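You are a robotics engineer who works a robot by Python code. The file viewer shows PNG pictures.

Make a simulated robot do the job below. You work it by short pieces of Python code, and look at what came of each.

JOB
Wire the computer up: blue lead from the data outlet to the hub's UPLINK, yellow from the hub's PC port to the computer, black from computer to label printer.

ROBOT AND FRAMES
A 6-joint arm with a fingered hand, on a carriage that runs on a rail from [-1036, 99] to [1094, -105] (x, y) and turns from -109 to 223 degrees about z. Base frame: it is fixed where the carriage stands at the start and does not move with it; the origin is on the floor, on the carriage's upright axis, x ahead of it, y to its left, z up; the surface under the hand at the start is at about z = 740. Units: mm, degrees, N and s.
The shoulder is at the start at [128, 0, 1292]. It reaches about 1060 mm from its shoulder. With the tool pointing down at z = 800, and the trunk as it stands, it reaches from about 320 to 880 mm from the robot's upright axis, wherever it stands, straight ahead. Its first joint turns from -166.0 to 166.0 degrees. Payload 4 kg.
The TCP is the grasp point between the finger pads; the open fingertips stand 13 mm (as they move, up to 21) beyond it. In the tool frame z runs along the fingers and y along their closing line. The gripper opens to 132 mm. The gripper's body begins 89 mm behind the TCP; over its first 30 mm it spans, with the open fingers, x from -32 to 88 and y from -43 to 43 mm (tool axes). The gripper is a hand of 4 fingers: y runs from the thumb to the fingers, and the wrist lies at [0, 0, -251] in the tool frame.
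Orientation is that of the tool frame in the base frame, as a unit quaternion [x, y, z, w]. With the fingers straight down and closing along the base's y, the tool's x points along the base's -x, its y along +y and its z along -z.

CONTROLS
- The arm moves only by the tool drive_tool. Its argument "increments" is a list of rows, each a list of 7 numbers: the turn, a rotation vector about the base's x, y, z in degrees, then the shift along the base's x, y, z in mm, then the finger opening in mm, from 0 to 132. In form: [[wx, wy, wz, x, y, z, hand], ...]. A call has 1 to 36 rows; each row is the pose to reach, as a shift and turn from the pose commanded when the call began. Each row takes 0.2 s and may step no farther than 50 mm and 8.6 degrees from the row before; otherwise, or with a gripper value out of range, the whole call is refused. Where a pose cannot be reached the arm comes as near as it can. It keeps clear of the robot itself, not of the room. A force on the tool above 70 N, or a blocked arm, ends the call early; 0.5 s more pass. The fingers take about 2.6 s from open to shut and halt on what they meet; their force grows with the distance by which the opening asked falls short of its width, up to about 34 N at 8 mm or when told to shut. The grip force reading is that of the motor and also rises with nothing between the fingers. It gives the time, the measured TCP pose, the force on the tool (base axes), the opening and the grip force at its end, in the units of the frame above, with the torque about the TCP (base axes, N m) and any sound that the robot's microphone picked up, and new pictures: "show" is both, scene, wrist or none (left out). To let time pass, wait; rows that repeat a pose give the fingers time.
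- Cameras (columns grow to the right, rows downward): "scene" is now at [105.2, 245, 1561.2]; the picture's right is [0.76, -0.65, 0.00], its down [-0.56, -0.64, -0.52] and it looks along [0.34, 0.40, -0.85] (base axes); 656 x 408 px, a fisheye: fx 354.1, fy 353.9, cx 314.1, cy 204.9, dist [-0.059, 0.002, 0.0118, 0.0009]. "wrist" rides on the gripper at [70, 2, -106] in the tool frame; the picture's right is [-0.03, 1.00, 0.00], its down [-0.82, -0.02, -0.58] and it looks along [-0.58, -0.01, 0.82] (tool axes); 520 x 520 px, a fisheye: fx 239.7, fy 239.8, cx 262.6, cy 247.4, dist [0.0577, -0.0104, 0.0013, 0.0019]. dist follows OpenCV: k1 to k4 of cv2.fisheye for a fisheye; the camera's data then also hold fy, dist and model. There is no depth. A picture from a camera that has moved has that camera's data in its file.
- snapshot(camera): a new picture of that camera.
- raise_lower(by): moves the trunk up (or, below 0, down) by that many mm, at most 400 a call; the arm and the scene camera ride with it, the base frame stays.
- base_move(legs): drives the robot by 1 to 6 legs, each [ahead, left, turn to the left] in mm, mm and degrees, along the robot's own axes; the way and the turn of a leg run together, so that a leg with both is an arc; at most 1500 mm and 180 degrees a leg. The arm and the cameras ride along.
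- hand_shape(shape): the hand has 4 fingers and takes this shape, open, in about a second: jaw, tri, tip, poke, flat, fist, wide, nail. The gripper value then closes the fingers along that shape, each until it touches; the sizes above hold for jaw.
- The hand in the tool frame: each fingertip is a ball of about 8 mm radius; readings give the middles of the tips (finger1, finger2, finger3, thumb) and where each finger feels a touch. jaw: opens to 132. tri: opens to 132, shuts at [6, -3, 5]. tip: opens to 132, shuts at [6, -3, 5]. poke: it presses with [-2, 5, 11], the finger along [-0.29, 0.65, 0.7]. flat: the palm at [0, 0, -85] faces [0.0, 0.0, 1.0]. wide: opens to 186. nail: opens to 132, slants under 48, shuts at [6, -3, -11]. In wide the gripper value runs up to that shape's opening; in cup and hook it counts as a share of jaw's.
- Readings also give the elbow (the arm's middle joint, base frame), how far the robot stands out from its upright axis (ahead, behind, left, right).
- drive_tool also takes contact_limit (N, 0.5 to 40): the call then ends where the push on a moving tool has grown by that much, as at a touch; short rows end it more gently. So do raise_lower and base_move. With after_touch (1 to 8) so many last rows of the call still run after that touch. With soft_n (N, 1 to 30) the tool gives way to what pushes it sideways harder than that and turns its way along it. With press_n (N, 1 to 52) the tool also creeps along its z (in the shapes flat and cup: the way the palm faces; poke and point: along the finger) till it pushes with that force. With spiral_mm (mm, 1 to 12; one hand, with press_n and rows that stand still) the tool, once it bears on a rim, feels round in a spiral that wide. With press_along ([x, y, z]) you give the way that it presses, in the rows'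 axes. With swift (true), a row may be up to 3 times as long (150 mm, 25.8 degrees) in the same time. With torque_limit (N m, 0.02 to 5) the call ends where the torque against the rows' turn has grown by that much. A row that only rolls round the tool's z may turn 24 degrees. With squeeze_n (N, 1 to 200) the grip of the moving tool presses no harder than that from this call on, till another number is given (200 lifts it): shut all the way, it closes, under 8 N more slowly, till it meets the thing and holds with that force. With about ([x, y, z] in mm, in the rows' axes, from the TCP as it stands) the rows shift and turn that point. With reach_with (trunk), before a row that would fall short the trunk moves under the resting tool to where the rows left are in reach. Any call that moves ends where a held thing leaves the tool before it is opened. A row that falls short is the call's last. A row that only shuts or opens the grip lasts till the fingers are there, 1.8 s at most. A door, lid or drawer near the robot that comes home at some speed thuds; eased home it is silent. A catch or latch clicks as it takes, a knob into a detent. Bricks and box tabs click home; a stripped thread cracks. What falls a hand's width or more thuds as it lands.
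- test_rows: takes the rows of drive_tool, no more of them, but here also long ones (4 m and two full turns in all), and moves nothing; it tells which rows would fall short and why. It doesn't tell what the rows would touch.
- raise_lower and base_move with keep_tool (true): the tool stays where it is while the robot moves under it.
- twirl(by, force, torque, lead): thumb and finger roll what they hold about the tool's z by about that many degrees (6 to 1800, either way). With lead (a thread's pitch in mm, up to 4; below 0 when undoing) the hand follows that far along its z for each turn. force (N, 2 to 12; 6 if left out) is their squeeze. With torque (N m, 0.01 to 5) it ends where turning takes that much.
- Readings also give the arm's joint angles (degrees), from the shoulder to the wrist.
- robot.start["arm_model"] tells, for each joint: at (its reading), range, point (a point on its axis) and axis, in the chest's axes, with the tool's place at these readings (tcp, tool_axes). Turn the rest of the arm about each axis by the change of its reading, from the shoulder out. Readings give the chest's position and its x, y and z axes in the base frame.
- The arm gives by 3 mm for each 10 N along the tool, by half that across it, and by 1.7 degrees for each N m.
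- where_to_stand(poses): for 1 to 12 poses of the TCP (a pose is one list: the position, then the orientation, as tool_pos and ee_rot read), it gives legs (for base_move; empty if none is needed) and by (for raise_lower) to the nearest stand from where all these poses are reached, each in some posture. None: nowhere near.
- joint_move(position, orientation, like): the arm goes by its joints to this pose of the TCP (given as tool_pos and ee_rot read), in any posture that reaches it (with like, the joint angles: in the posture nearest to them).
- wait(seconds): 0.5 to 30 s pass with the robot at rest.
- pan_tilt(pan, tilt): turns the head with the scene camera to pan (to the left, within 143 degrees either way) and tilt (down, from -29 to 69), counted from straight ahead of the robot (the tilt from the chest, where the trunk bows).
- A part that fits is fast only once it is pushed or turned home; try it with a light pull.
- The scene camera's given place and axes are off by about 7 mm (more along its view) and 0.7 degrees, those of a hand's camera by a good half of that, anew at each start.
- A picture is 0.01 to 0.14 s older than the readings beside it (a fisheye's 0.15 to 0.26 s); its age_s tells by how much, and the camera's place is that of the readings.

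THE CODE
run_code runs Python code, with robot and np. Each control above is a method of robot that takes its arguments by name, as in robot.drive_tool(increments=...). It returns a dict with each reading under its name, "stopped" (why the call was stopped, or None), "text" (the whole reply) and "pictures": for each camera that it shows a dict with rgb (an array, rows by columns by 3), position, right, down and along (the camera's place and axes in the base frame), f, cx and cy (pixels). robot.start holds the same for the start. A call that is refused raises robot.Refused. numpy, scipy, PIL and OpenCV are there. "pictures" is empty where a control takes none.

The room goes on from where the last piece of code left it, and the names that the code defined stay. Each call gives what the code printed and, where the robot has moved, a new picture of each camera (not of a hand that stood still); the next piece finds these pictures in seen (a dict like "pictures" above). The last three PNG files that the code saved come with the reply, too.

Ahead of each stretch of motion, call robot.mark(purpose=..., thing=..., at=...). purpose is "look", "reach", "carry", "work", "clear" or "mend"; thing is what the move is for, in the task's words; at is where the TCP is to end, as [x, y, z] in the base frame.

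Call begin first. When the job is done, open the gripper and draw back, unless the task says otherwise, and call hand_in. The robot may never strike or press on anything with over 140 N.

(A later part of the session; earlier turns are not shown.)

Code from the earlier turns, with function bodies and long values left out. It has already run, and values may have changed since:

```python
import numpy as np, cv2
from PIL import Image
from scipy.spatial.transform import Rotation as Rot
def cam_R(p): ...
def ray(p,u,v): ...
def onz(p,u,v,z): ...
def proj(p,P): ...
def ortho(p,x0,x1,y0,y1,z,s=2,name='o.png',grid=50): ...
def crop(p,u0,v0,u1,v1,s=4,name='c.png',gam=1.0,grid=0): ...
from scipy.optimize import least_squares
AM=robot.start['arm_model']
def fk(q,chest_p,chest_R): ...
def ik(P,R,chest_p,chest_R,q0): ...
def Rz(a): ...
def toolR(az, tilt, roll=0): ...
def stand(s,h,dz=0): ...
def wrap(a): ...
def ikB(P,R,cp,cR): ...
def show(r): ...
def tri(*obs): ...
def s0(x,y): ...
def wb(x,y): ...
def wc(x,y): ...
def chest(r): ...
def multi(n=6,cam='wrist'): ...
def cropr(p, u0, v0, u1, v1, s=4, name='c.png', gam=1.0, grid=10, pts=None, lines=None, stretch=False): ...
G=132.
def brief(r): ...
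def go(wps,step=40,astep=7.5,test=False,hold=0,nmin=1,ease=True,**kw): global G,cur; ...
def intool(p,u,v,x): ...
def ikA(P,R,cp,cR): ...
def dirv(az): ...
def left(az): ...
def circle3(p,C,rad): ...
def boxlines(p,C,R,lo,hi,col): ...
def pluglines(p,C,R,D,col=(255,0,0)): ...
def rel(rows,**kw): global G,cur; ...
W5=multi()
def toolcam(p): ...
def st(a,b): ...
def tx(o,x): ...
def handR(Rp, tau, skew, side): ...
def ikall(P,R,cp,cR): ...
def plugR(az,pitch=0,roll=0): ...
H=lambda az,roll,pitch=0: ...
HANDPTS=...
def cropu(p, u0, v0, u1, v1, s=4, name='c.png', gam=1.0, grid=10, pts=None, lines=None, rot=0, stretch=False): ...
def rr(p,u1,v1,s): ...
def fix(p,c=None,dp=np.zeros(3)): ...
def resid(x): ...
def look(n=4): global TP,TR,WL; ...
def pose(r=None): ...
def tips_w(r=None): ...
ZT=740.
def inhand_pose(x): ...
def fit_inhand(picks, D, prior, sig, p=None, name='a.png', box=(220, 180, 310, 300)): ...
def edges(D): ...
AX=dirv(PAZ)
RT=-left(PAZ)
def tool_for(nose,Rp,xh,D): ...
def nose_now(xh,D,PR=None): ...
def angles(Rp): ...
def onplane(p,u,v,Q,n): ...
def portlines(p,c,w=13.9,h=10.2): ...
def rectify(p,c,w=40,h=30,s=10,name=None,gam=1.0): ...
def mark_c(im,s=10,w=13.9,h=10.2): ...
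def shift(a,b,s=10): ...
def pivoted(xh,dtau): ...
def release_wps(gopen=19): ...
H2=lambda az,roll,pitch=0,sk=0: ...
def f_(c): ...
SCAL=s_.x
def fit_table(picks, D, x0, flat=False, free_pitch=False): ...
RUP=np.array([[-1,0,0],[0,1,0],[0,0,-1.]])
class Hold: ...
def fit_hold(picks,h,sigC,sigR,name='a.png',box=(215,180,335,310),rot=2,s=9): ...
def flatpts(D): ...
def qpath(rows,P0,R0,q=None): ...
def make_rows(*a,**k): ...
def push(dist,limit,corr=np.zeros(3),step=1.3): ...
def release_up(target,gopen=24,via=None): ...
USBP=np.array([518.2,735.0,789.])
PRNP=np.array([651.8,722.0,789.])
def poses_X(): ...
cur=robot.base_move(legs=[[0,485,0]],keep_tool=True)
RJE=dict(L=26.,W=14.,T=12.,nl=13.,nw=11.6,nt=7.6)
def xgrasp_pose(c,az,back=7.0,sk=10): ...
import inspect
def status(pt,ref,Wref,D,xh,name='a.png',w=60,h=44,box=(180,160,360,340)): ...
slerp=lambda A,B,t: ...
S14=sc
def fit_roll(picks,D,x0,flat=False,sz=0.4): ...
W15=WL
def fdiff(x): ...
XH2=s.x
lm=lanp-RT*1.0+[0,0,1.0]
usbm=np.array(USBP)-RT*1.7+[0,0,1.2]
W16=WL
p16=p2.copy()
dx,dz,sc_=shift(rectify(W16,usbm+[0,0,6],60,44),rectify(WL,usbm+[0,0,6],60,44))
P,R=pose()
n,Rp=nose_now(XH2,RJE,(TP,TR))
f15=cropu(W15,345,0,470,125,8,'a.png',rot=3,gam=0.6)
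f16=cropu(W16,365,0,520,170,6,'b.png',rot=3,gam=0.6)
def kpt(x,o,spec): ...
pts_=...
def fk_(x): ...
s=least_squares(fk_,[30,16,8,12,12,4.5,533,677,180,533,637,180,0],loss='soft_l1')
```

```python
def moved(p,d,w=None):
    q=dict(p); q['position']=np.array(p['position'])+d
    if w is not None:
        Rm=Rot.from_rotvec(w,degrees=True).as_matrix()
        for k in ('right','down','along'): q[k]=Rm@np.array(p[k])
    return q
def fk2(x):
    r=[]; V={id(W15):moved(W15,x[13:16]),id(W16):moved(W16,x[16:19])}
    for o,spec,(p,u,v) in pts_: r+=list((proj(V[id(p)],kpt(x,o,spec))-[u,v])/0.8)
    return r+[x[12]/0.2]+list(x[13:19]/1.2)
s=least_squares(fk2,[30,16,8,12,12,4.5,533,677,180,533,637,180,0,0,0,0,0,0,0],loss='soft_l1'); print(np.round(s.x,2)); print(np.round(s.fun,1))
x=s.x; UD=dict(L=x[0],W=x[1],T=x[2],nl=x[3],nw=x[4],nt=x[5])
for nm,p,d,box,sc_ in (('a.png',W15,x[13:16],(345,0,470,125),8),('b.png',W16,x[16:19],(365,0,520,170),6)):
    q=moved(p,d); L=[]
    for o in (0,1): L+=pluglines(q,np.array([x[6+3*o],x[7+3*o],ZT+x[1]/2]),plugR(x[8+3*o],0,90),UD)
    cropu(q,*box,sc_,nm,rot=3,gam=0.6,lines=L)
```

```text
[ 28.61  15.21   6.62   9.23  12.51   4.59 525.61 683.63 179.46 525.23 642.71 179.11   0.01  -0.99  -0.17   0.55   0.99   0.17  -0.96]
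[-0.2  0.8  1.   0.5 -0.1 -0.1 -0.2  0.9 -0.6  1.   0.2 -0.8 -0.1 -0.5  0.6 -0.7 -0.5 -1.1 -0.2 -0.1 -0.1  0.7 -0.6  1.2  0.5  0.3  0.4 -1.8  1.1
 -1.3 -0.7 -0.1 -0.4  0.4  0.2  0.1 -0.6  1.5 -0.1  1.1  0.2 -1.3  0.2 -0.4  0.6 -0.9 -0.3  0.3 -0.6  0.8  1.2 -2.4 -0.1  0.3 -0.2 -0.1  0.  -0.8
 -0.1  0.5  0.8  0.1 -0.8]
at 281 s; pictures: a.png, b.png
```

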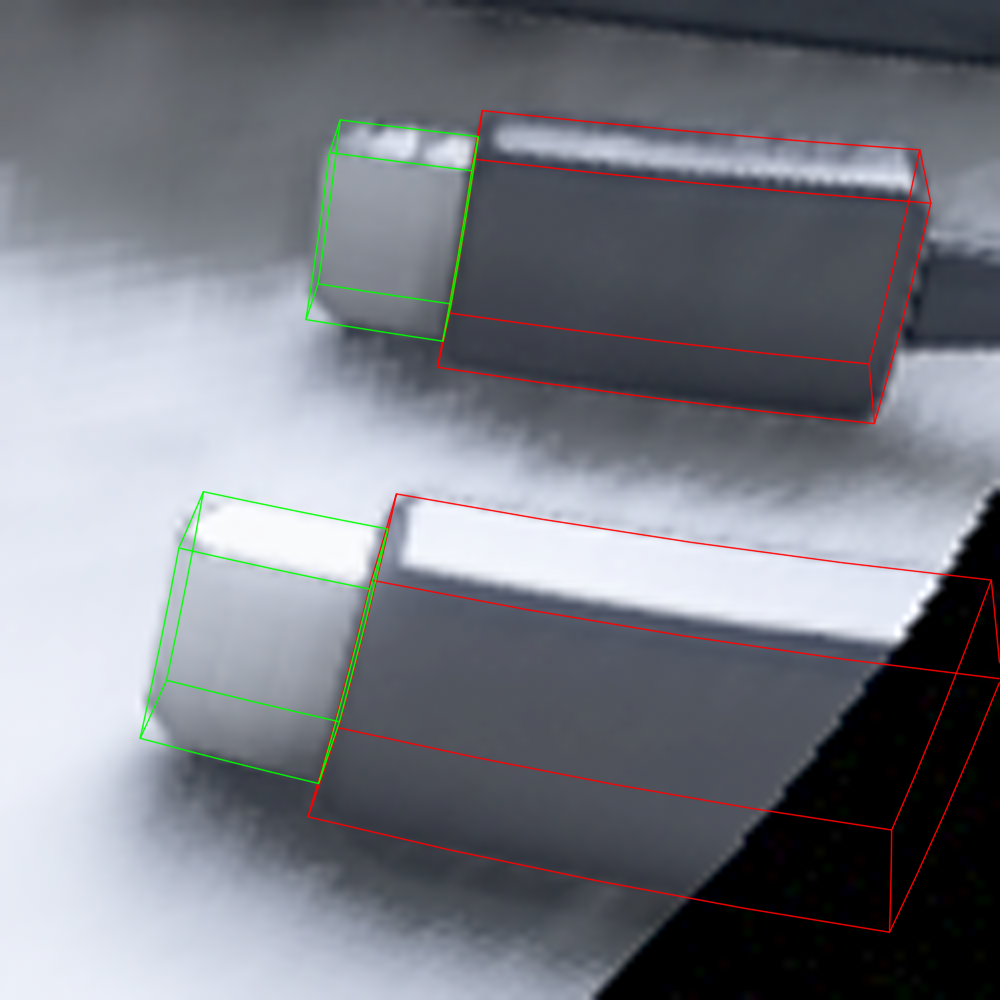

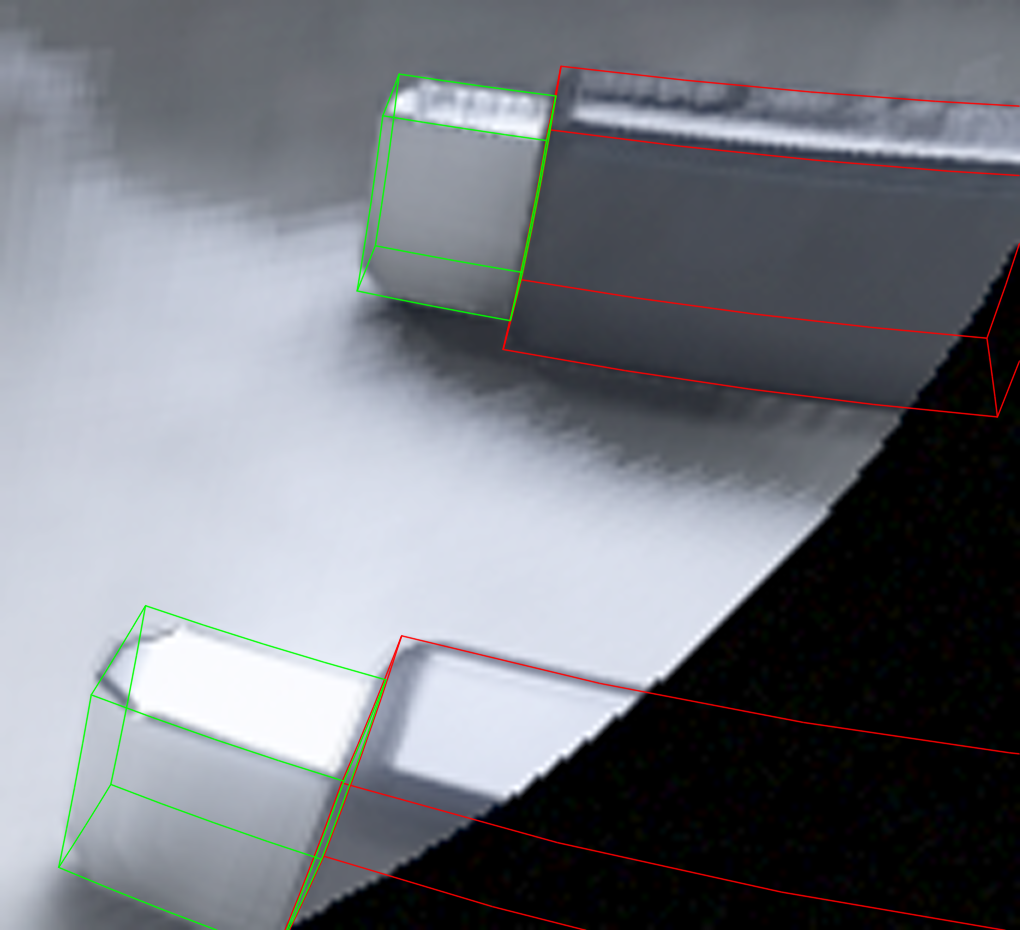

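```python
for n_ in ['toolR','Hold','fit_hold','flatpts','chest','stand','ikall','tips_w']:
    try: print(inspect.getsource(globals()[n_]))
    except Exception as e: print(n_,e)
print(RUP)
UD=dict(L=29.5,W=15.8,T=7.8,nl=9.6,nw=12.2,nt=4.5)
kB=np.array([525.8,684.8,748]); kA=np.array([525.3,643.3,748])
P,R=pose()
for azv in (100,120,135):
    Ru=toolR(azv,0); Pu=np.array([520,640,880.])
    wp2=[(P+RT*26-AX*30+[0,0,45],R,20),(P+RT*40-AX*55+[0,0,90],slerp(R,Ru,0.3),22),(Pu,Ru,25)]
    rows=make_rows(wp2,19,step=32,astep=7.5,start=(P,R),ease=False)
    print(azv,len(rows),robot.test_rows(increments=rows)['text'][:300]); print(qpath(rows,P,R)[::3])
```

```text
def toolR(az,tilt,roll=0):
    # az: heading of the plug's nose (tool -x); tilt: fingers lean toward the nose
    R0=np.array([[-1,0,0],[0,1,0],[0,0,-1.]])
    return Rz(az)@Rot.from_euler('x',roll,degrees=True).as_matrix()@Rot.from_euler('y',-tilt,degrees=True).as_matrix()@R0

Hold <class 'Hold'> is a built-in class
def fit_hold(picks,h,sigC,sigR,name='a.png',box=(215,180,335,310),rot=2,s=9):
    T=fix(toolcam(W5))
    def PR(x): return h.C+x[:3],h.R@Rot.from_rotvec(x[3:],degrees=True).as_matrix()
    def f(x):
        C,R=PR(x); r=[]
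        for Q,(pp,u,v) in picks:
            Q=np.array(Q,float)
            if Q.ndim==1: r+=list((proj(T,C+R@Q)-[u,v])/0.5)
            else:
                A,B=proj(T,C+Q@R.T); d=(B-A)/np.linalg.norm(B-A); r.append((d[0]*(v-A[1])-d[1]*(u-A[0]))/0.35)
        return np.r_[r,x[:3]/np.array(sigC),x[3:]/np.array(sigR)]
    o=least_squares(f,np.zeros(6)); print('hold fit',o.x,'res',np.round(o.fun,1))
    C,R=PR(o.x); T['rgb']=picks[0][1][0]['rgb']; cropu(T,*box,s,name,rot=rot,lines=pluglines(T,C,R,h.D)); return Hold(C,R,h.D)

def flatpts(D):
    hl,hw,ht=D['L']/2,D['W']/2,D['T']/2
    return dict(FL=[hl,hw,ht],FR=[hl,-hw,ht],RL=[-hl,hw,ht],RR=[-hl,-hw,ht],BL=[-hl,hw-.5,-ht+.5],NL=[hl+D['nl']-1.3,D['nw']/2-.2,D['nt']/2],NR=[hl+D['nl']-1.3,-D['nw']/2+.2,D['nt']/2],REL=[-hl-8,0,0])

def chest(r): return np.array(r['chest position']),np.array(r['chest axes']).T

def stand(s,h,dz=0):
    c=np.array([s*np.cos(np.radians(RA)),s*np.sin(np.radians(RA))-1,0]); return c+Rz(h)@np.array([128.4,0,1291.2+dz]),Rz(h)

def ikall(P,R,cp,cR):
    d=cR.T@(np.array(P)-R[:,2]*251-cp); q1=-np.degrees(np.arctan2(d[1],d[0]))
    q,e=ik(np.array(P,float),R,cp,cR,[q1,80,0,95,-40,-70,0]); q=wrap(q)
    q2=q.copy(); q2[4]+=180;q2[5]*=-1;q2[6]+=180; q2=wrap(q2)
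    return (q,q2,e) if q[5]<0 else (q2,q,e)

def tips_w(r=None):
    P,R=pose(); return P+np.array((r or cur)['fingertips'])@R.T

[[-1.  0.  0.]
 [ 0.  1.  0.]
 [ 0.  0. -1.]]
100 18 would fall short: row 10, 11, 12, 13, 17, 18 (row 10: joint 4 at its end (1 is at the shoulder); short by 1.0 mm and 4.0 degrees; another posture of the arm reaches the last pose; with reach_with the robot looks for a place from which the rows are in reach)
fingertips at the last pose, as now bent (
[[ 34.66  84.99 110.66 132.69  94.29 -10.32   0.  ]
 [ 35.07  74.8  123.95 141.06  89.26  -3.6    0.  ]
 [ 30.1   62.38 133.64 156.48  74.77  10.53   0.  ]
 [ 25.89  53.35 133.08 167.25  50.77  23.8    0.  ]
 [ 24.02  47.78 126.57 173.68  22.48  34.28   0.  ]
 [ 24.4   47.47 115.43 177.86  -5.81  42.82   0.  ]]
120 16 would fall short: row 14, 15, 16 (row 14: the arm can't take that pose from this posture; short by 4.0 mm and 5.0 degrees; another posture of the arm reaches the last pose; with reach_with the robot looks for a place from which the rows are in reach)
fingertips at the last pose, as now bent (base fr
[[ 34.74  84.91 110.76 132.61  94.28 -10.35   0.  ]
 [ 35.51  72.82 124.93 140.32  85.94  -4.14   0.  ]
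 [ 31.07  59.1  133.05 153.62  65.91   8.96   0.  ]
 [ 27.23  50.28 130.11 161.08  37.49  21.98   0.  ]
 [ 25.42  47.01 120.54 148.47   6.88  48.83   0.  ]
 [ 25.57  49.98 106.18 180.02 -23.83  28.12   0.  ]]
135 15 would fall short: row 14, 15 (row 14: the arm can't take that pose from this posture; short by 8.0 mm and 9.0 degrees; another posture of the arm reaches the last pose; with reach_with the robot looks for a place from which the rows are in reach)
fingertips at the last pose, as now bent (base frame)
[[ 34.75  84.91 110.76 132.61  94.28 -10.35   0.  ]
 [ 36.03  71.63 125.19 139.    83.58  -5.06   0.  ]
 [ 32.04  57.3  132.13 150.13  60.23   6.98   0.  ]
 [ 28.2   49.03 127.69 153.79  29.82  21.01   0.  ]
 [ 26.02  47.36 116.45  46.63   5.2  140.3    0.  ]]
at 285 s; pictures: scene, wrist
```

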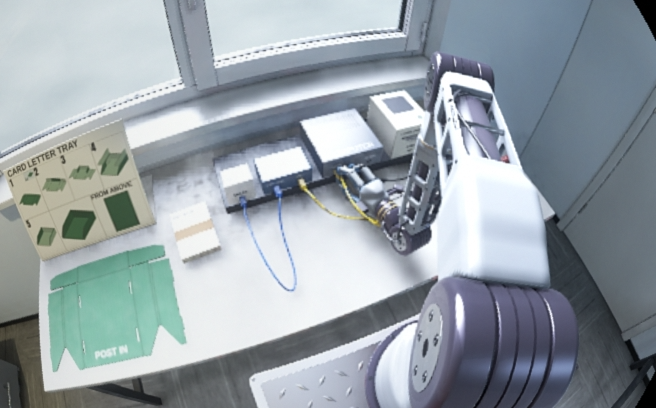

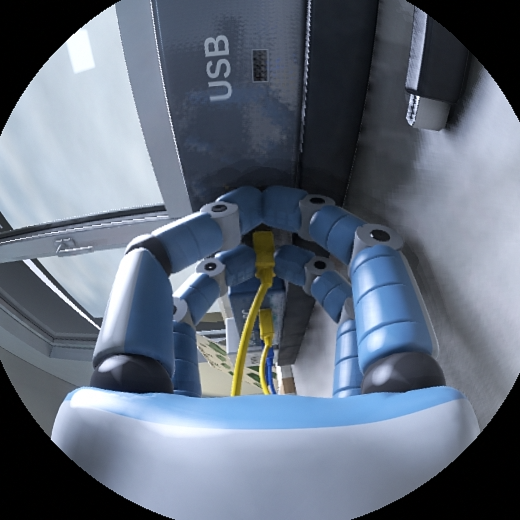

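```python
cp,cR=chest(cur); q0=np.array(cur['joint angles'])
Pl=P+RT*26-AX*30+[0,0,45]
ql,e=ik(Pl,R,cp,cR,q0)
Ru=toolR(128,0); Pu=np.array([525,645,870.])
qu,e=ikA(Pu,Ru,cp,cR); print(ql,qu,e)
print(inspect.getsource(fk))
wp2=[(Pl,R,20)]
for t in np.linspace(0,1,9)[1:]:
    q=ql+(qu-ql)*t; Pq,Rq=fk(q,cp,cR)[:2]
    Pt=Pl+(Pu-Pl)*t+np.array([0,-35,22])*np.sin(np.pi*t)
    wp2.append((Pt,Rq,20+5*t))
P_,R_,wr=release_wps()
rows=[[0,0,0,*(AX*1.6+[0,0,0.2]),12],[0,0,0,*(AX*1.2+[0,0,1.0]),19],[0,0,0,*(RT*15-AX*6+[0,0,2.5]),19],[0,0,0,*(RT*22-AX*15+[0,0,14]),19]]
more=make_rows(wp2,19,step=32,astep=7.8,start=(P,R),ease=False); more=[r_ for r_ in more if r_[5]>25]
rows=[[float(x) for x in r_] for r_ in rows+more+[more[-1]]]
print(len(rows),robot.test_rows(increments=rows)['text'][:300]); print(qpath(rows,P,R)[::2])
for r_ in rows:
    R_=Rot.from_rotvec(r_[:3],degrees=True).as_matrix()@R; pts=P+r_[3:6]+HANDPTS@R_.T; print(np.round(pts[:,2].min(),0),np.round(((pts-lm)@AX).max()),end=' | ')
```

```text
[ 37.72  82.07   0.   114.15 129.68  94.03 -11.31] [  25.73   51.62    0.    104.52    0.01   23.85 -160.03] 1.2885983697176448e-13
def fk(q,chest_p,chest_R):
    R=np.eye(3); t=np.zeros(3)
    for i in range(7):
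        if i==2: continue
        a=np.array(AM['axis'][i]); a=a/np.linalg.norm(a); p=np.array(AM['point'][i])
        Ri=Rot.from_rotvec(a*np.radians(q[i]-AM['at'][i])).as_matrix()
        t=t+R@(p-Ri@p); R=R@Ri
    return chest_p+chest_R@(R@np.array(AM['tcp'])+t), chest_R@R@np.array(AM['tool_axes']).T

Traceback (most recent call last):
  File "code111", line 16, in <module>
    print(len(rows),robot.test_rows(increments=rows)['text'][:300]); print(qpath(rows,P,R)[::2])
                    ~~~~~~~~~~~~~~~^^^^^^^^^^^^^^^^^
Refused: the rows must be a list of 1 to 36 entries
at 287 s; pictures: none, as the robot has not moved
```

```python
print(len(rows))
for (Pt,Rq,g) in wp2: print(np.round(Pt),np.round(Rq[:,2],2),np.round(Rq[:,0],2))
best=None
for azm in (120,135,150):
  for roll in (90,110,130):
    for tau in (25,40,55):
        Rm=handR(plugR(azm,0,roll),tau,0,1)
        wp2=[(Pl,R,20),(np.array([490,630,880.]),Rm,23),(Pu,Ru,25)]
        more=make_rows(wp2,19,step=32,astep=7.8,start=(P,R),ease=False)
        Q=qpath(more,P,R); dq=np.abs(np.diff(Q[:,:6],axis=0)).max()
        if abs(Q[-1,3])<5: print(azm,roll,tau,len(more),round(dq,1),Q[:,4].min().round(),Q[:,2].max().round(),Q[:,5].min().round())
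```

```text
42
[456. 688. 836.] [-0.11  0.99 -0.11] [ 0.99  0.11 -0.02]
[465. 669. 849.] [-0.42  0.89 -0.16] [0.83 0.45 0.33]
[473. 653. 860.] [-0.66  0.71 -0.25] [0.43 0.63 0.65]
[482. 640. 869.] [-0.8   0.46 -0.38] [-0.09  0.53  0.85]
[491. 632. 875.] [-0.81  0.22 -0.54] [-0.52  0.14  0.84]
[499. 629. 878.] [-0.7   0.02 -0.71] [-0.66 -0.38  0.64]
[508. 631. 877.] [-0.5  -0.09 -0.86] [-0.44 -0.83  0.34]
[516. 637. 874.] [-0.25 -0.1  -0.96] [ 0.07 -0.99  0.08]
[525. 645. 870.] [ 0. -0. -1.] [ 0.62 -0.79 -0.  ]
120 90 25 40 60.9 2.0 121.0 -57.0
120 110 25 38 21.8 11.0 116.0 -22.0
120 110 40 36 48.6 6.0 122.0 -39.0
120 110 55 35 87.0 2.0 127.0 -54.0
120 130 25 36 22.1 15.0 114.0 -15.0
120 130 40 34 34.2 10.0 118.0 -18.0
120 130 55 32 58.9 7.0 123.0 -29.0
135 90 25 41 6.2 24.0 114.0 -160.0
135 90 40 40 5.9 24.0 114.0 -160.0
135 90 55 39 5.9 24.0 114.0 -160.0
135 110 25 40 9.2 24.0 114.0 -160.0
135 110 40 39 37.3 8.0 119.0 -36.0
135 110 55 38 62.9 4.0 124.0 -48.0
135 130 25 40 19.4 17.0 114.0 -14.0
135 130 40 37 28.6 13.0 116.0 -16.0
135 130 55 35 44.1 9.0 121.0 -24.0
150 90 25 40 6.8 24.0 114.0 -160.0
150 90 40 39 6.6 24.0 114.0 -160.0
150 90 55 38 6.5 24.0 114.0 -160.0
150 110 25 40 9.8 24.0 114.0 -160.0
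150 110 40 39 8.8 24.0 114.0 -160.0
150 110 55 38 7.8 24.0 114.0 -160.0
150 130 25 40 12.4 24.0 114.0 -160.0
150 130 40 39 11.3 24.0 114.0 -160.0
150 130 55 38 10.1 24.0 114.0 -160.0
at 287 s; pictures: none, as the robot has not moved
```

```python
for s_ in (680,740,800):
    cp2,cR2=stand(s_,83.9,-74); cp2=cp2+cR2@np.array([204-128.4,0,0])
    print(s_,cp2)
    for Pq,azq in (((552,678,761),175),((550,672,753.5),182),((550,631,753.5),190),((512,697,794),84.45),((648,684,794),84.45),((525,645,870),128)):
        q,e=ikA(np.array(Pq,float),toolR(azq,0),cp2,cR2); print('   ',np.round(q),round(e,2))
cp2,cR2=stand(211.6,83.9,-74); print(cp2+cR2@np.array([204-128.4,0,0]),cp)
print(AM['range'])
Rm=handR(plugR(138,0,98),48,0,1)
wp2=[(Pl,R,20),(np.array([492,632,885.]),Rm,23),(Pu,Ru,25)]
more=make_rows(wp2,19,step=32,astep=8.3,start=(P,R),ease=False); more=[r_ for r_ in more if r_[5]>25]
head=[[0,0,0,*(AX*1.6+[0,0,0.2]),12],[0,0,0,*(AX*1.2+[0,0,1.0]),19],[0,0,0,*(RT*15-AX*6+[0,0,2.5]),19],[0,0,0,*(RT*22-AX*15+[0,0,14]),19]]
rows=[[float(x) for x in r_] for r_ in head+more]
print(len(rows)); print(qpath(rows,P,R)[::3])
for r_ in rows:
    R_=Rot.from_rotvec(r_[:3],degrees=True).as_matrix()@R; pts=P+r_[3:6]+HANDPTS@R_.T; print(np.round(pts[:,2].min(),0),np.round(((pts-lm)@AX).max()),end=' | ')
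```

```text
680 [ 698.58  137.01 1217.2 ]
    [ -21.   66.    0.   96.   -0.   19. -160.] 0.0
    [ -22.   66.    0.   96.    0.   17. -166.] 0.0
    [ -23.   64.    0.  104.    0.   12. -173.] 0.0
    [-25.  64.   0.  92.   0.  25. -66.] 0.0
    [-11.  61.   0. 100.  -0.  19. -79.] 0.0
    [ -25.   51.    0.  106.   -0.   23. -109.] 0.0
740 [ 758.31  131.29 1217.2 ]
    [ -27.   67.    0.   91.    0.   22. -154.] 0.0
    [ -27.   68.    0.   91.    0.   21. -161.] 0.0
    [ -29.   66.    0.   99.    0.   15. -167.] 0.0
    [-30.  65.   0.  86.   0.  28. -61.] 0.0
    [-17.  62.   0.  97.  -0.  21. -73.] 0.0
    [ -31.   53.    0.  101.    0.   26. -104.] 0.0
800 [ 818.03  125.57 1217.2 ]
    [ -32.   69.    0.   85.   -0.   26. -149.] 0.0
    [ -32.   70.    0.   85.   -0.   25. -156.] 0.0
    [ -34.   67.    0.   93.   -0.   20. -162.] 0.0
    [-34.  68.   0.  79.   0.  33. -56.] 0.0
    [-23.  63.   0.  93.  -0.  24. -68.] 0.0
    [-36.  55.   0.  94.   0.  30. -99.] 0.0
[ 232.31  181.67 1217.2 ] [ 235.5  182.1 1217.2]
[[-164.0, 164.0], [-84.0, 118.0], [0.0, 0.0], [2.0, 147.0], [-164.0, 164.0], [-115.0, 115.0], [-172.0, 172.0]]
40
[[  31.5    87.86  106.68  135.84   94.1    -8.94    0.  ]
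 [  35.78   86.04  108.78  131.64   93.51   -9.9     0.  ]
 [  42.61   80.21  110.75  115.69   87.94  -21.85    0.  ]
 [  46.39   76.16  106.16   98.45   79.28  -32.61    0.  ]
 [  47.23   71.06  102.92   83.69   71.42  -41.33    0.  ]
 [  46.07   65.14  101.94   71.15   63.38  -50.13    0.  ]
 [  43.77   59.62  102.46   60.36   55.57  -59.79    0.  ]
 [  41.72   61.7    94.25   47.31   60.61  -69.67    0.  ]
 [  38.77   62.76   88.15   36.29   63.57  -81.8     0.  ]
 [  35.39   62.45   85.23   26.67   63.21  -95.74    0.  ]
 [  31.99   60.71   86.03   18.2    58.79 -110.8     0.  ]
 [  28.95   57.84   90.24   10.81   50.28 -126.39    0.  ]
 [  26.71   54.53   96.86    4.52   38.3  -142.39    0.  ]
 [  25.73   51.62  104.52    0.01   23.85 -160.03    0.  ]]
746.0 0.0 | 747.0 -0.0 | 748.0 -8.0 | 760.0 -17.0 | 791.0 -32.0 | 792.0 -34.0 | 793.0 -38.0 | 795.0 -40.0 | 799.0 -41.0 | 803.0 -43.0 | 809.0 -44.0 | 815.0 -46.0 | 823.0 -48.0 | 830.0 -51.0 | 835.0 -54.0 | 839.0 -57.0 | 844.0 -61.0 | 850.0 -64.0 | 854.0 -64.0 | 855.0 -61.0 | 855.0 -59.0 | 854.0 -58.0 | 852.0 -57.0 | 850.0 -50.0 | 849.0 -43.0 | 848.0 -32.0 | 848.0 -18.0 | 847.0 -7.0 | 847.0 2.0 | 847.0 8.0 | 848.0 11.0 | 848.0 11.0 | 849.0 8.0 | 850.0 1.0 | 851.0 -0.0 | 852.0 0.0 | 853.0 -2.0 | 855.0 -7.0 | 856.0 -15.0 | 857.0 -25.0 |
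at 287 s; pictures: none, as the robot has not moved
```

```python
Pu=np.array([528,640,875.])
wp2=[(Pl,R,20),(np.array([492,626,885.]),Rm,23),(Pu,Ru,25)]
more=make_rows(wp2,19,step=32,astep=8.3,start=(P,R),ease=False); more=[r_ for r_ in more if r_[5]>25]
rows=[[float(x) for x in r_] for r_ in head+more]
low=[]
for r_ in rows[6:]:
    R_=Rot.from_rotvec(r_[:3],degrees=True).as_matrix()@R; pts=P+r_[3:6]+HANDPTS@R_.T; m=((pts-lm)@AX)>-15
    if m.any(): low.append(pts[m,2].min().round())
print(low)
if min(low)>895:
    robot.mark(purpose='clear',thing="yellow plug in the computer's LAN port",at=[float(x) for x in Pl])
    rel(rows[:5])
    robot.mark(purpose='reach',thing="the black lead's plugs",at=[float(x) for x in Pu])
    rows2=make_rows(wp2[1:],G,step=32,astep=8.3,ease=False)
    t=robot.test_rows(increments=rows2)['text']; print(len(rows2),t[:200])
    if 'every row' in t: rel(rows2)
```

```text
[np.float64(1073.0), np.float64(1082.0), np.float64(1090.0), np.float64(1098.0), np.float64(1105.0), np.float64(1085.0), np.float64(1093.0), np.float64(1100.0), np.float64(1107.0), np.float64(1113.0), np.float64(1118.0)]
stopped: None | time: 288.9 | tool_pos: [457.9, 686.5, 835.7] | ee_rot: [0.743, 0.043, -0.044, -0.666] | wrist_force: [0.0, 0.4, 0.2] | wrist_torque: [-0.02, 0.0, 0.0] | finger_gap: 19.1 | finger_force: 0.1 | joint angles: [38.4, 82.1, 0.0, 113.8, 128.4, 93.7, -12.0]
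  * joints allow a turn about the tool's z of [180.0, -160.0]
  tips [[17.5, 18.5, 5.0], [-18.1, 17.9, 4.9], [-17.6, -17.4, 6.1], [18.1, -17.6, 4.8]]
35 every row is in reach
fingertips at the last pose, as now bent (base frame): [[523.0, 615.0, 869.0], [501.0, 643.0, 869.0], [529.0, 665.0, 868.0], [551.0, 637.0, 869.0]]
stopped: None | time: 296.7 | tool_pos: [525.5, 639.8, 874.9] | ee_rot: [0.898, -0.44, 0.0, 0.001] | wrist_force: [0.6, 0.5, -0.5] | wrist_torque: [-0.01, 0.0, -0.03] | finger_gap: 23.9 | finger_force: 0.1 | joint angles: [26.1, 51.0, 0.0, 105.4, 0.1, 23.8, -160.3]
  * joints allow a turn about the tool's z of [330.0, -10.0]
  tips [[17.9, 20.3, 5.0], [-18.0, 20.8, 5.8], [-18.4, -20.1, 6.5], [18.0, -19.6, 4.8]]
at 297 s; pictures: scene, wrist
```

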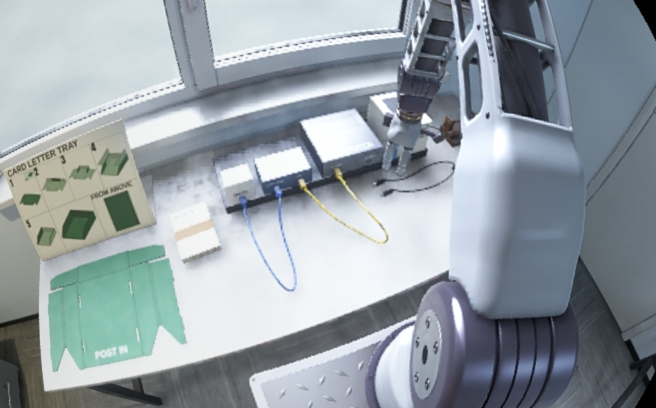

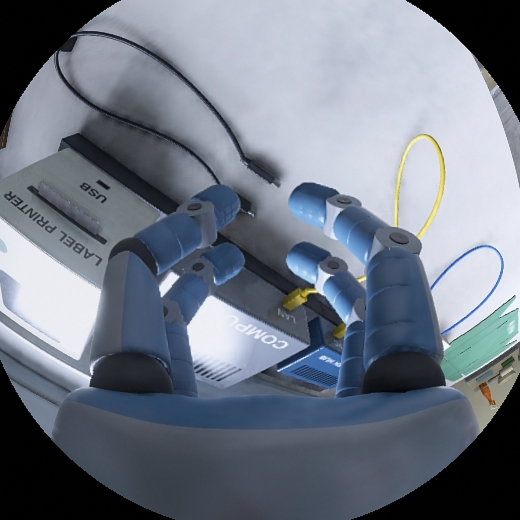

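```python
look(5); W19=WL
S19=fix(multi(4,'scene'),SCAL)
robot.mark(purpose='reach',thing="the black lead's plugs",at=[float(x) for x in TP])
cur=robot.base_move(legs=[[0,-550,0]],keep_tool=True); brief(cur); print(cur['text'][:200]); print(cur['robot x, y, heading'] if 'robot x, y, heading' in cur else '')
look(6); W20=WL
Image.fromarray(np.rot90(WL['rgb'],2)).resize((1040,1040),Image.BICUBIC).save('b.png')
ortho(WL,460,860,520,760,745,2.5,'o.png');
```

```text
stopped: None | time: 308.2 | tool_pos: [528.1, 638.5, 874.1] | ee_rot: [0.898, -0.439, 0.0, 0.001] | wrist_force: [-0.4, -0.2, 0.4] | wrist_torque: [0.02, 0.01, -0.01] | finger_gap: 24.0 | finger_force: 0.0 | joint angles: [-32.9, 52.9, 0.0, 99.7, 0.3, 27.4, -101.3]
  tips [[17.9, 20.3, 5.0], [-18.0, 20.8, 5.8], [-18.4, -20.1, 6.5], [18.0, -19.6, 4.8]]
time: 308.2
tool_pos: [528.1, 638.5, 874.1]
ee_rot: [0.898, -0.439, 0.0, 0.001]
wrist_force: [-0.4, -0.2, 0.4]
wrist_torque: [0.02, 0.01, -0.01]
finger_gap: 24.0
finger_force: 0.0
shape: tip
fingertip
[764.2, -75.1, 84.1]
at 308 s; pictures: scene, wrist, b.png, o.png
```

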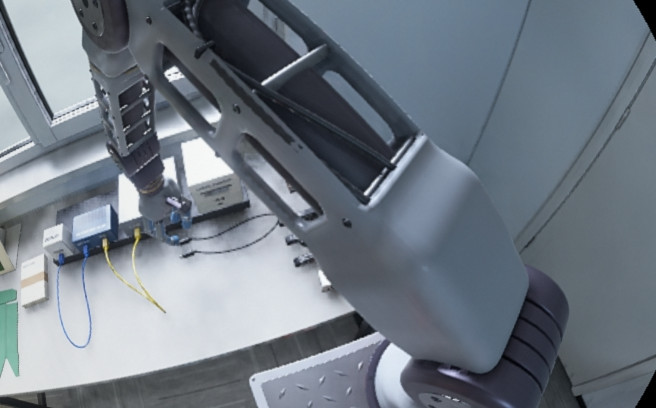

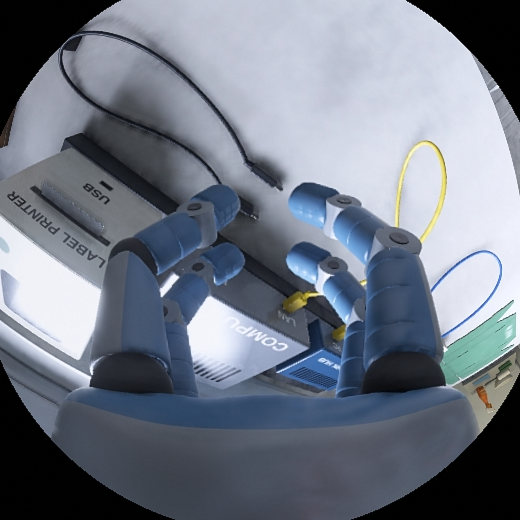

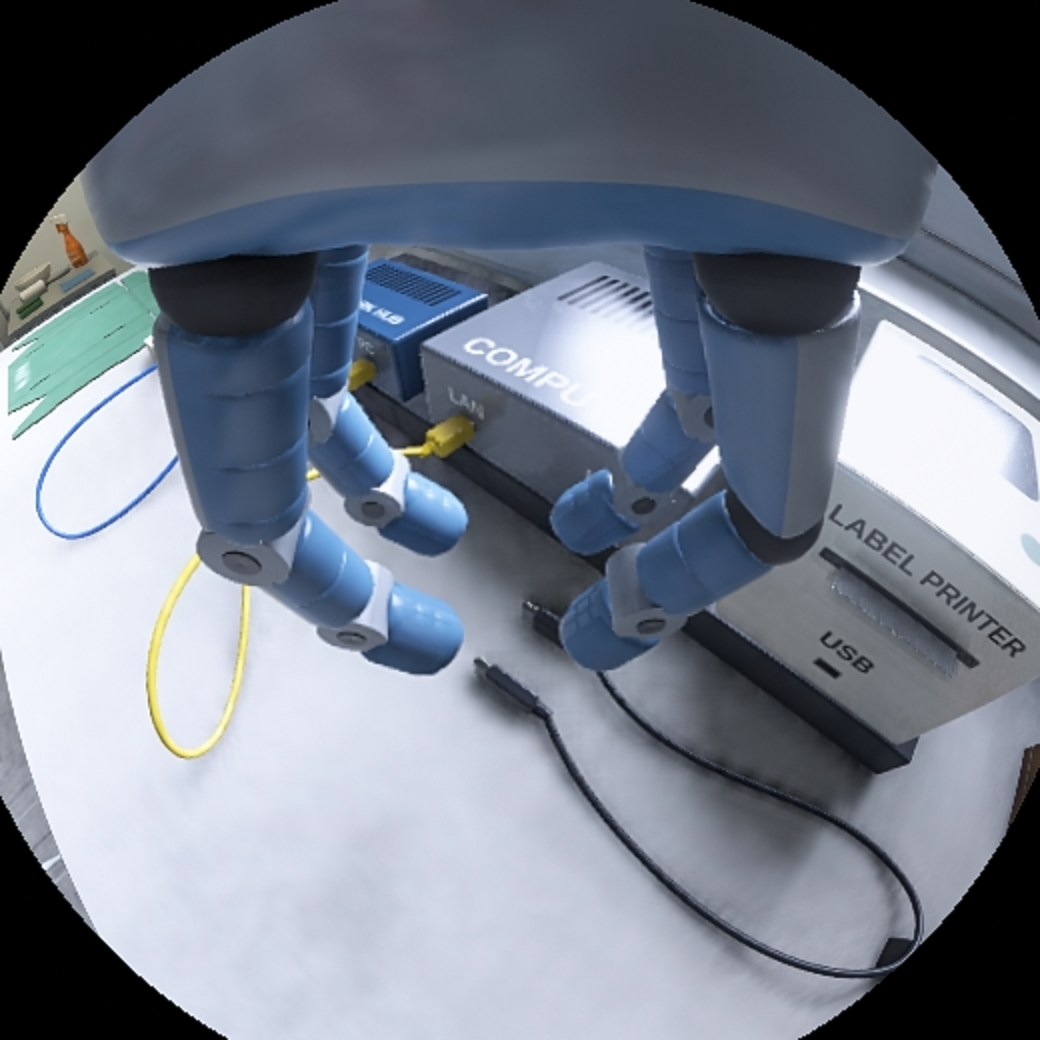

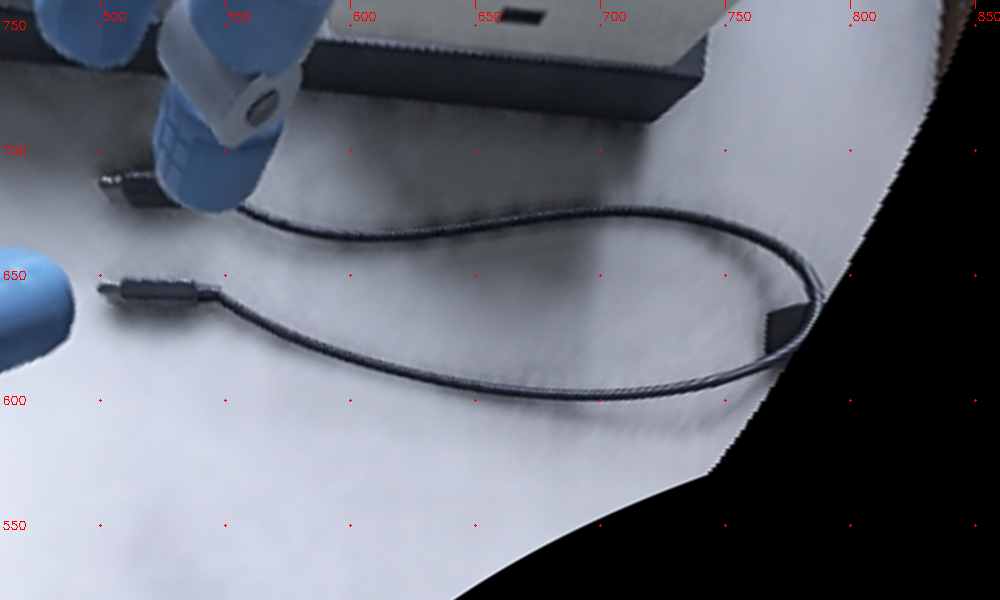

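```python
sc=fix(multi(6,'scene'),SCAL); S20=sc
cropu(sc,160,170,350,310,6,'a.png',gam=0.7)
cropu(WL,40,10,130,100,10,'b.png',rot=2,gam=0.6)
s0=robot.start['pictures']['scene']; 
ortho(fix(s0,SCAL) if False else s0,480,980,380,800,745,2,'o.png');
```

```text
at 308 s; pictures: a.png, b.png, o.png
```

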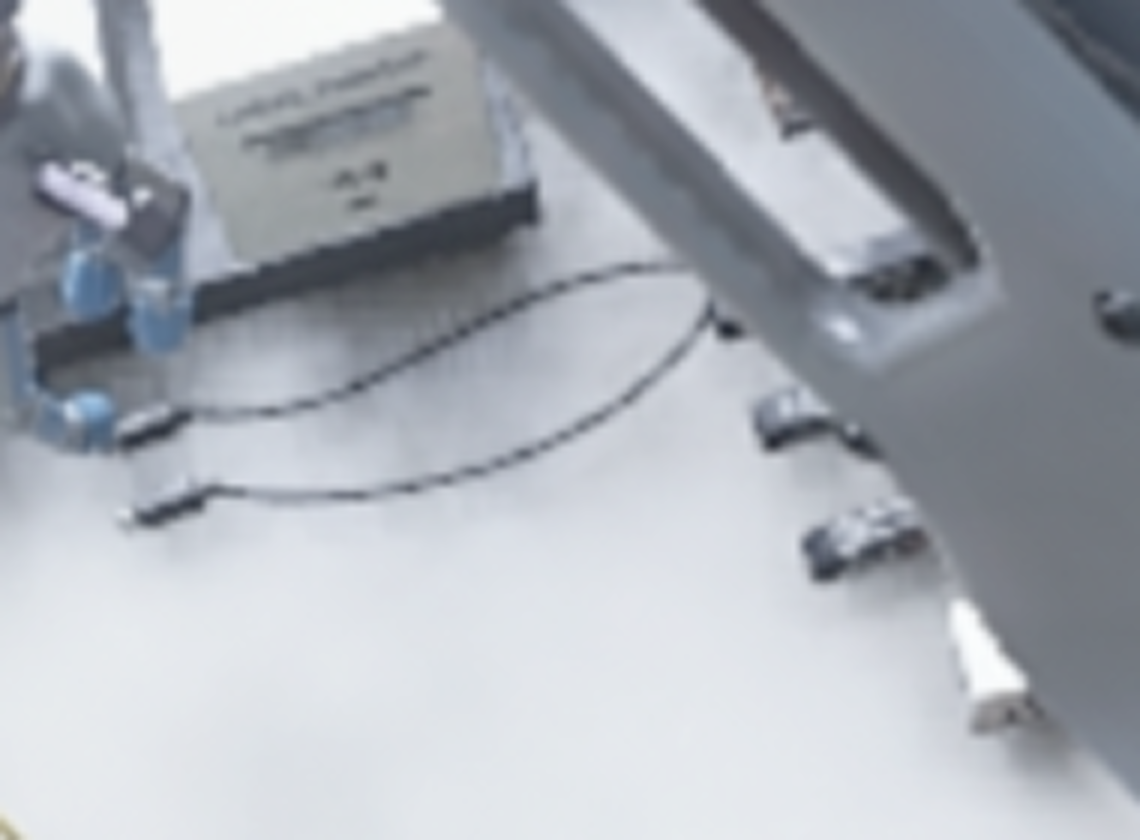

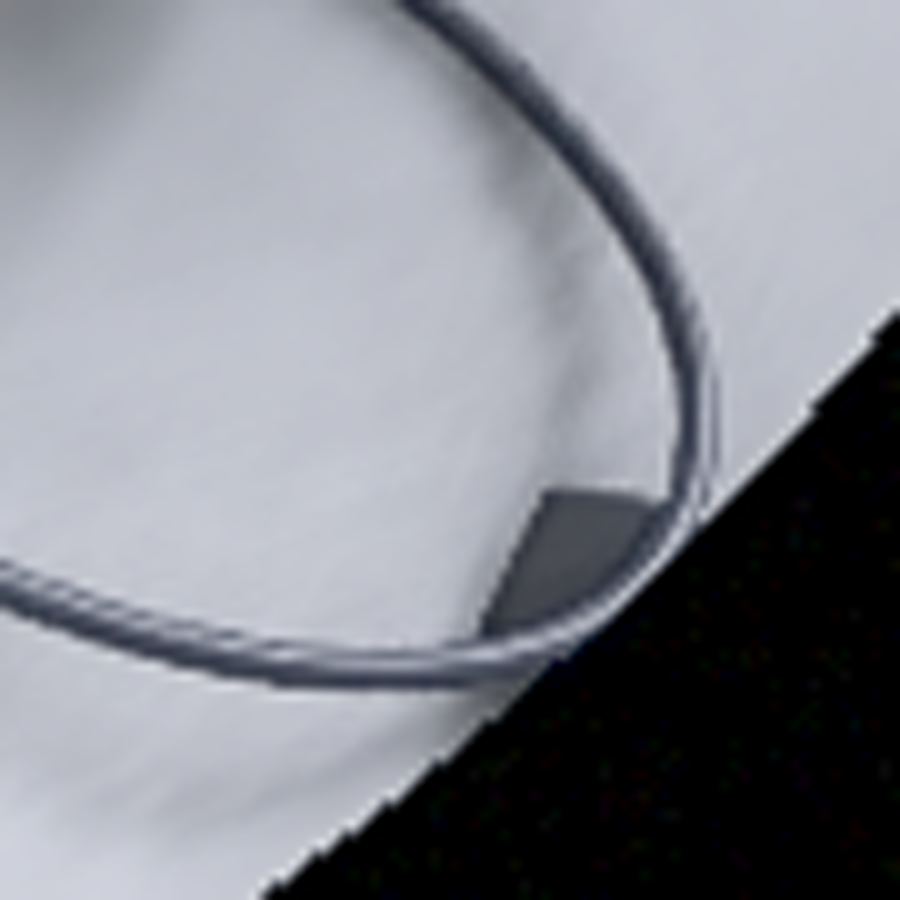

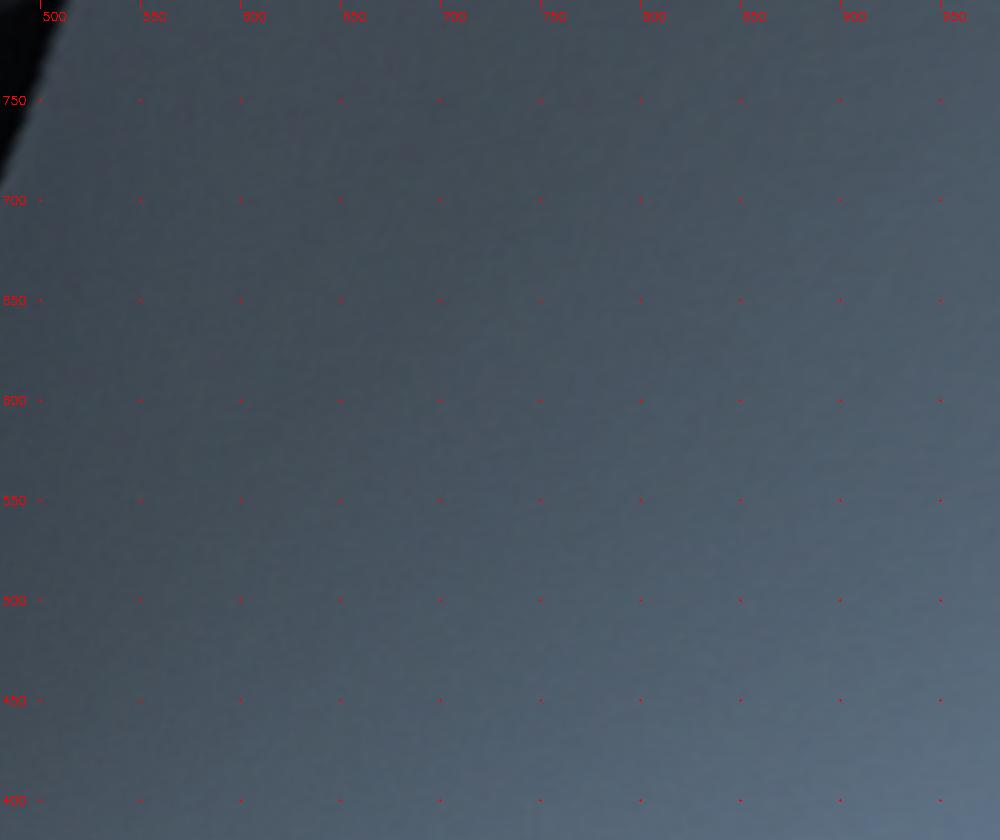

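```python
pics={k:v for k,v in list(globals().items()) if isinstance(v,dict) and 'rgb' in v and 'position' in v}
tiles=[];names=[]
for k,v in pics.items():
    if v['rgb'].shape[1]==656:
        im=ortho(v,640,940,420,760,750,1.0,'t.png',grid=50); cv2.putText(im,k,(100,330),0,0.6,(0,0,255),2); tiles.append(im); names.append(k)
print(names)
while len(tiles)%4: tiles.append(np.zeros_like(tiles[0]))
Image.fromarray(np.vstack([np.hstack(tiles[i:i+4]) for i in range(0,len(tiles),4)])).save('a.png')
```

```text
['S0', 'S1', 's0', 'S2', 'S', 'S3', 'Sf', 'sc', 'S14', 'S19', 'S20']
at 308 s; pictures: t.png, a.png
```

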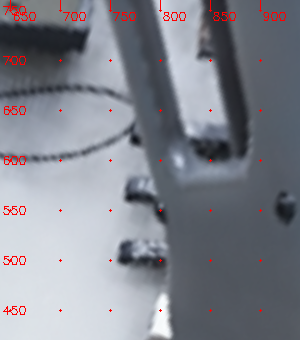

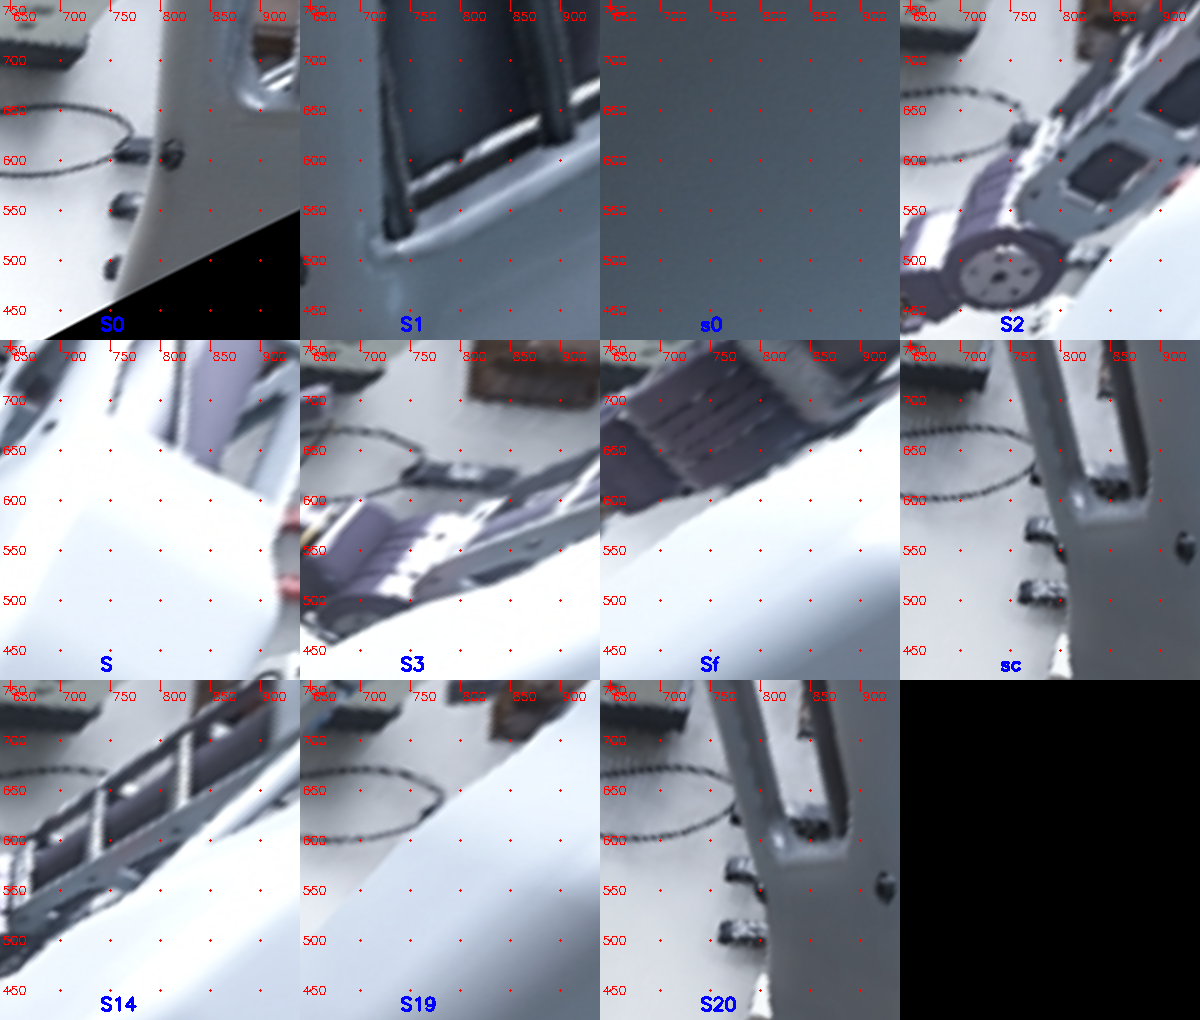

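```python
T=fix(toolcam(W5)); T['rgb']=WL['rgb']
def toolpt(u,v,x):
    o=np.array(T['position']); d=ray(T,u,v); d=d[1] if isinstance(d,tuple) else d
    return o+d*(x-o[0])/d[0]
for u,v in ((112,250),(108,258),(100,300),(92,350),(160,220),(420,236),(424,260),(436,320),(441,355),(360,208)):
    print((u,v),toolpt(u,v,18).round(1),toolpt(u,v,24).round(1))
un=lambda x,y:(519.5-(x+.5)/2,519.5-(y+.5)/2)
for nm,xy in (('comp top left',(421,346)),('comp top mid',(620,447)),('printer top left',(838,464)),('printer port',(827,669))):
    print(nm,onplane(WL,*un(*xy),np.array(USBP),AX))
rectify(WL,np.array(PRNP)+[0,0,6],60,44,name='a.png');
```

```text
(112, 250) [ 18.  -63.3 -33.5] [ 24.  -55.8 -42. ]
(108, 258) [ 18.  -62.2 -39. ] [ 24.  -54.8 -46.8]
(100, 300) [ 18.  -52.9 -61.4] [ 24.  -46.6 -66.6]
(92, 350) [ 18.  -45.9 -79.6] [ 24.  -40.4 -82.7]
(160, 220) [ 18.  -49.6  -9.1] [ 24.  -43.7 -20.5]
(420, 236) [ 18.   69.9 -26.4] [ 24.   61.7 -35.7]
(424, 260) [ 18.   61.5 -43.3] [ 24.   54.3 -50.7]
(436, 320) [ 18.   49.9 -71.2] [ 24.   44.1 -75.3]
(441, 355) [ 18.   45.4 -82.5] [ 24.   40.1 -85.2]
(360, 208) [18.  49.4  0.2] [ 24.   43.7 -12.2]
comp top left [379.69 748.46 831.6 ]
comp top mid [516.34 735.18 835.84]
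printer top left [597.07 727.34 884.26]
printer port [651.05 722.09 787.9 ]
at 308 s; pictures: a.png
```

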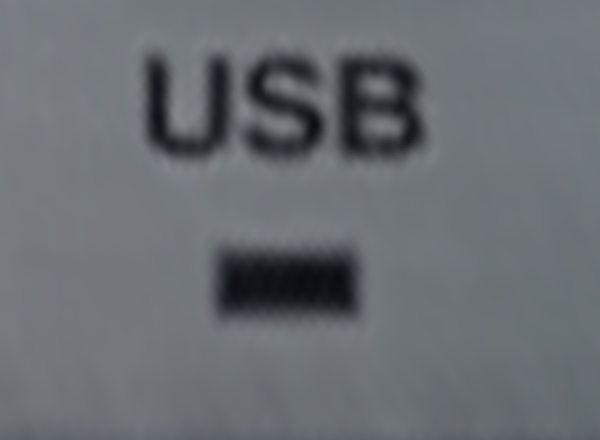

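```python
Rt=toolR(89.3,0); Pt=np.array([525.5,682,761.])
robot.mark(purpose='reach',thing="the black lead's plugs, to tip them flat",at=[float(x) for x in Pt])
go([(Pt+[0,-8,62],Rt,8),(Pt+[0,0,26],Rt,5)],step=22,astep=7.5,hold=2)
look(6); W21=WL; print(TP,tips_w())
L=pluglines(WL,kB,plugR(179.4,0,90),UD)+pluglines(WL,kA,plugR(179.2,0,90),UD)+portlines(WL,usbm,14,6.5)
fw=cropu(WL,170,110,360,330,5,'a.png',rot=2,gam=0.65,lines=L)
Image.fromarray(np.rot90(WL['rgb'],2)).resize((1040,1040),Image.BICUBIC).save('b.png')
```

```text
stopped: None | time: 310.4 | tool_pos: [525.3, 682.4, 786.7] | ee_rot: [-0.704, 0.71, -0.002, 0.003] | wrist_force: [-0.1, -0.1, 0.4] | wrist_torque: [0.01, -0.02, 0.0] | finger_gap: 5.3 | finger_force: 0.1 | joint angles: [-31.6, 66.2, 0.0, 86.7, -0.6, 27.2, -63.4]
  * mean force [-0.32, -0.13, -0.08]
  * joints allow a turn about the tool's z of [230.0, -110.0]
  tips [[18.1, 10.5, 5.4], [-17.7, 10.2, 5.2], [-17.6, -10.4, 5.5], [18.7, -9.4, 4.9]]
[525.27 681.61 786.09] [[514.6  663.63 780.65]
 [515.27 699.42 780.89]
 [535.87 699.11 780.64]
 [534.49 662.82 781.19]]
at 310 s; pictures: scene, wrist, a.png, b.png
```

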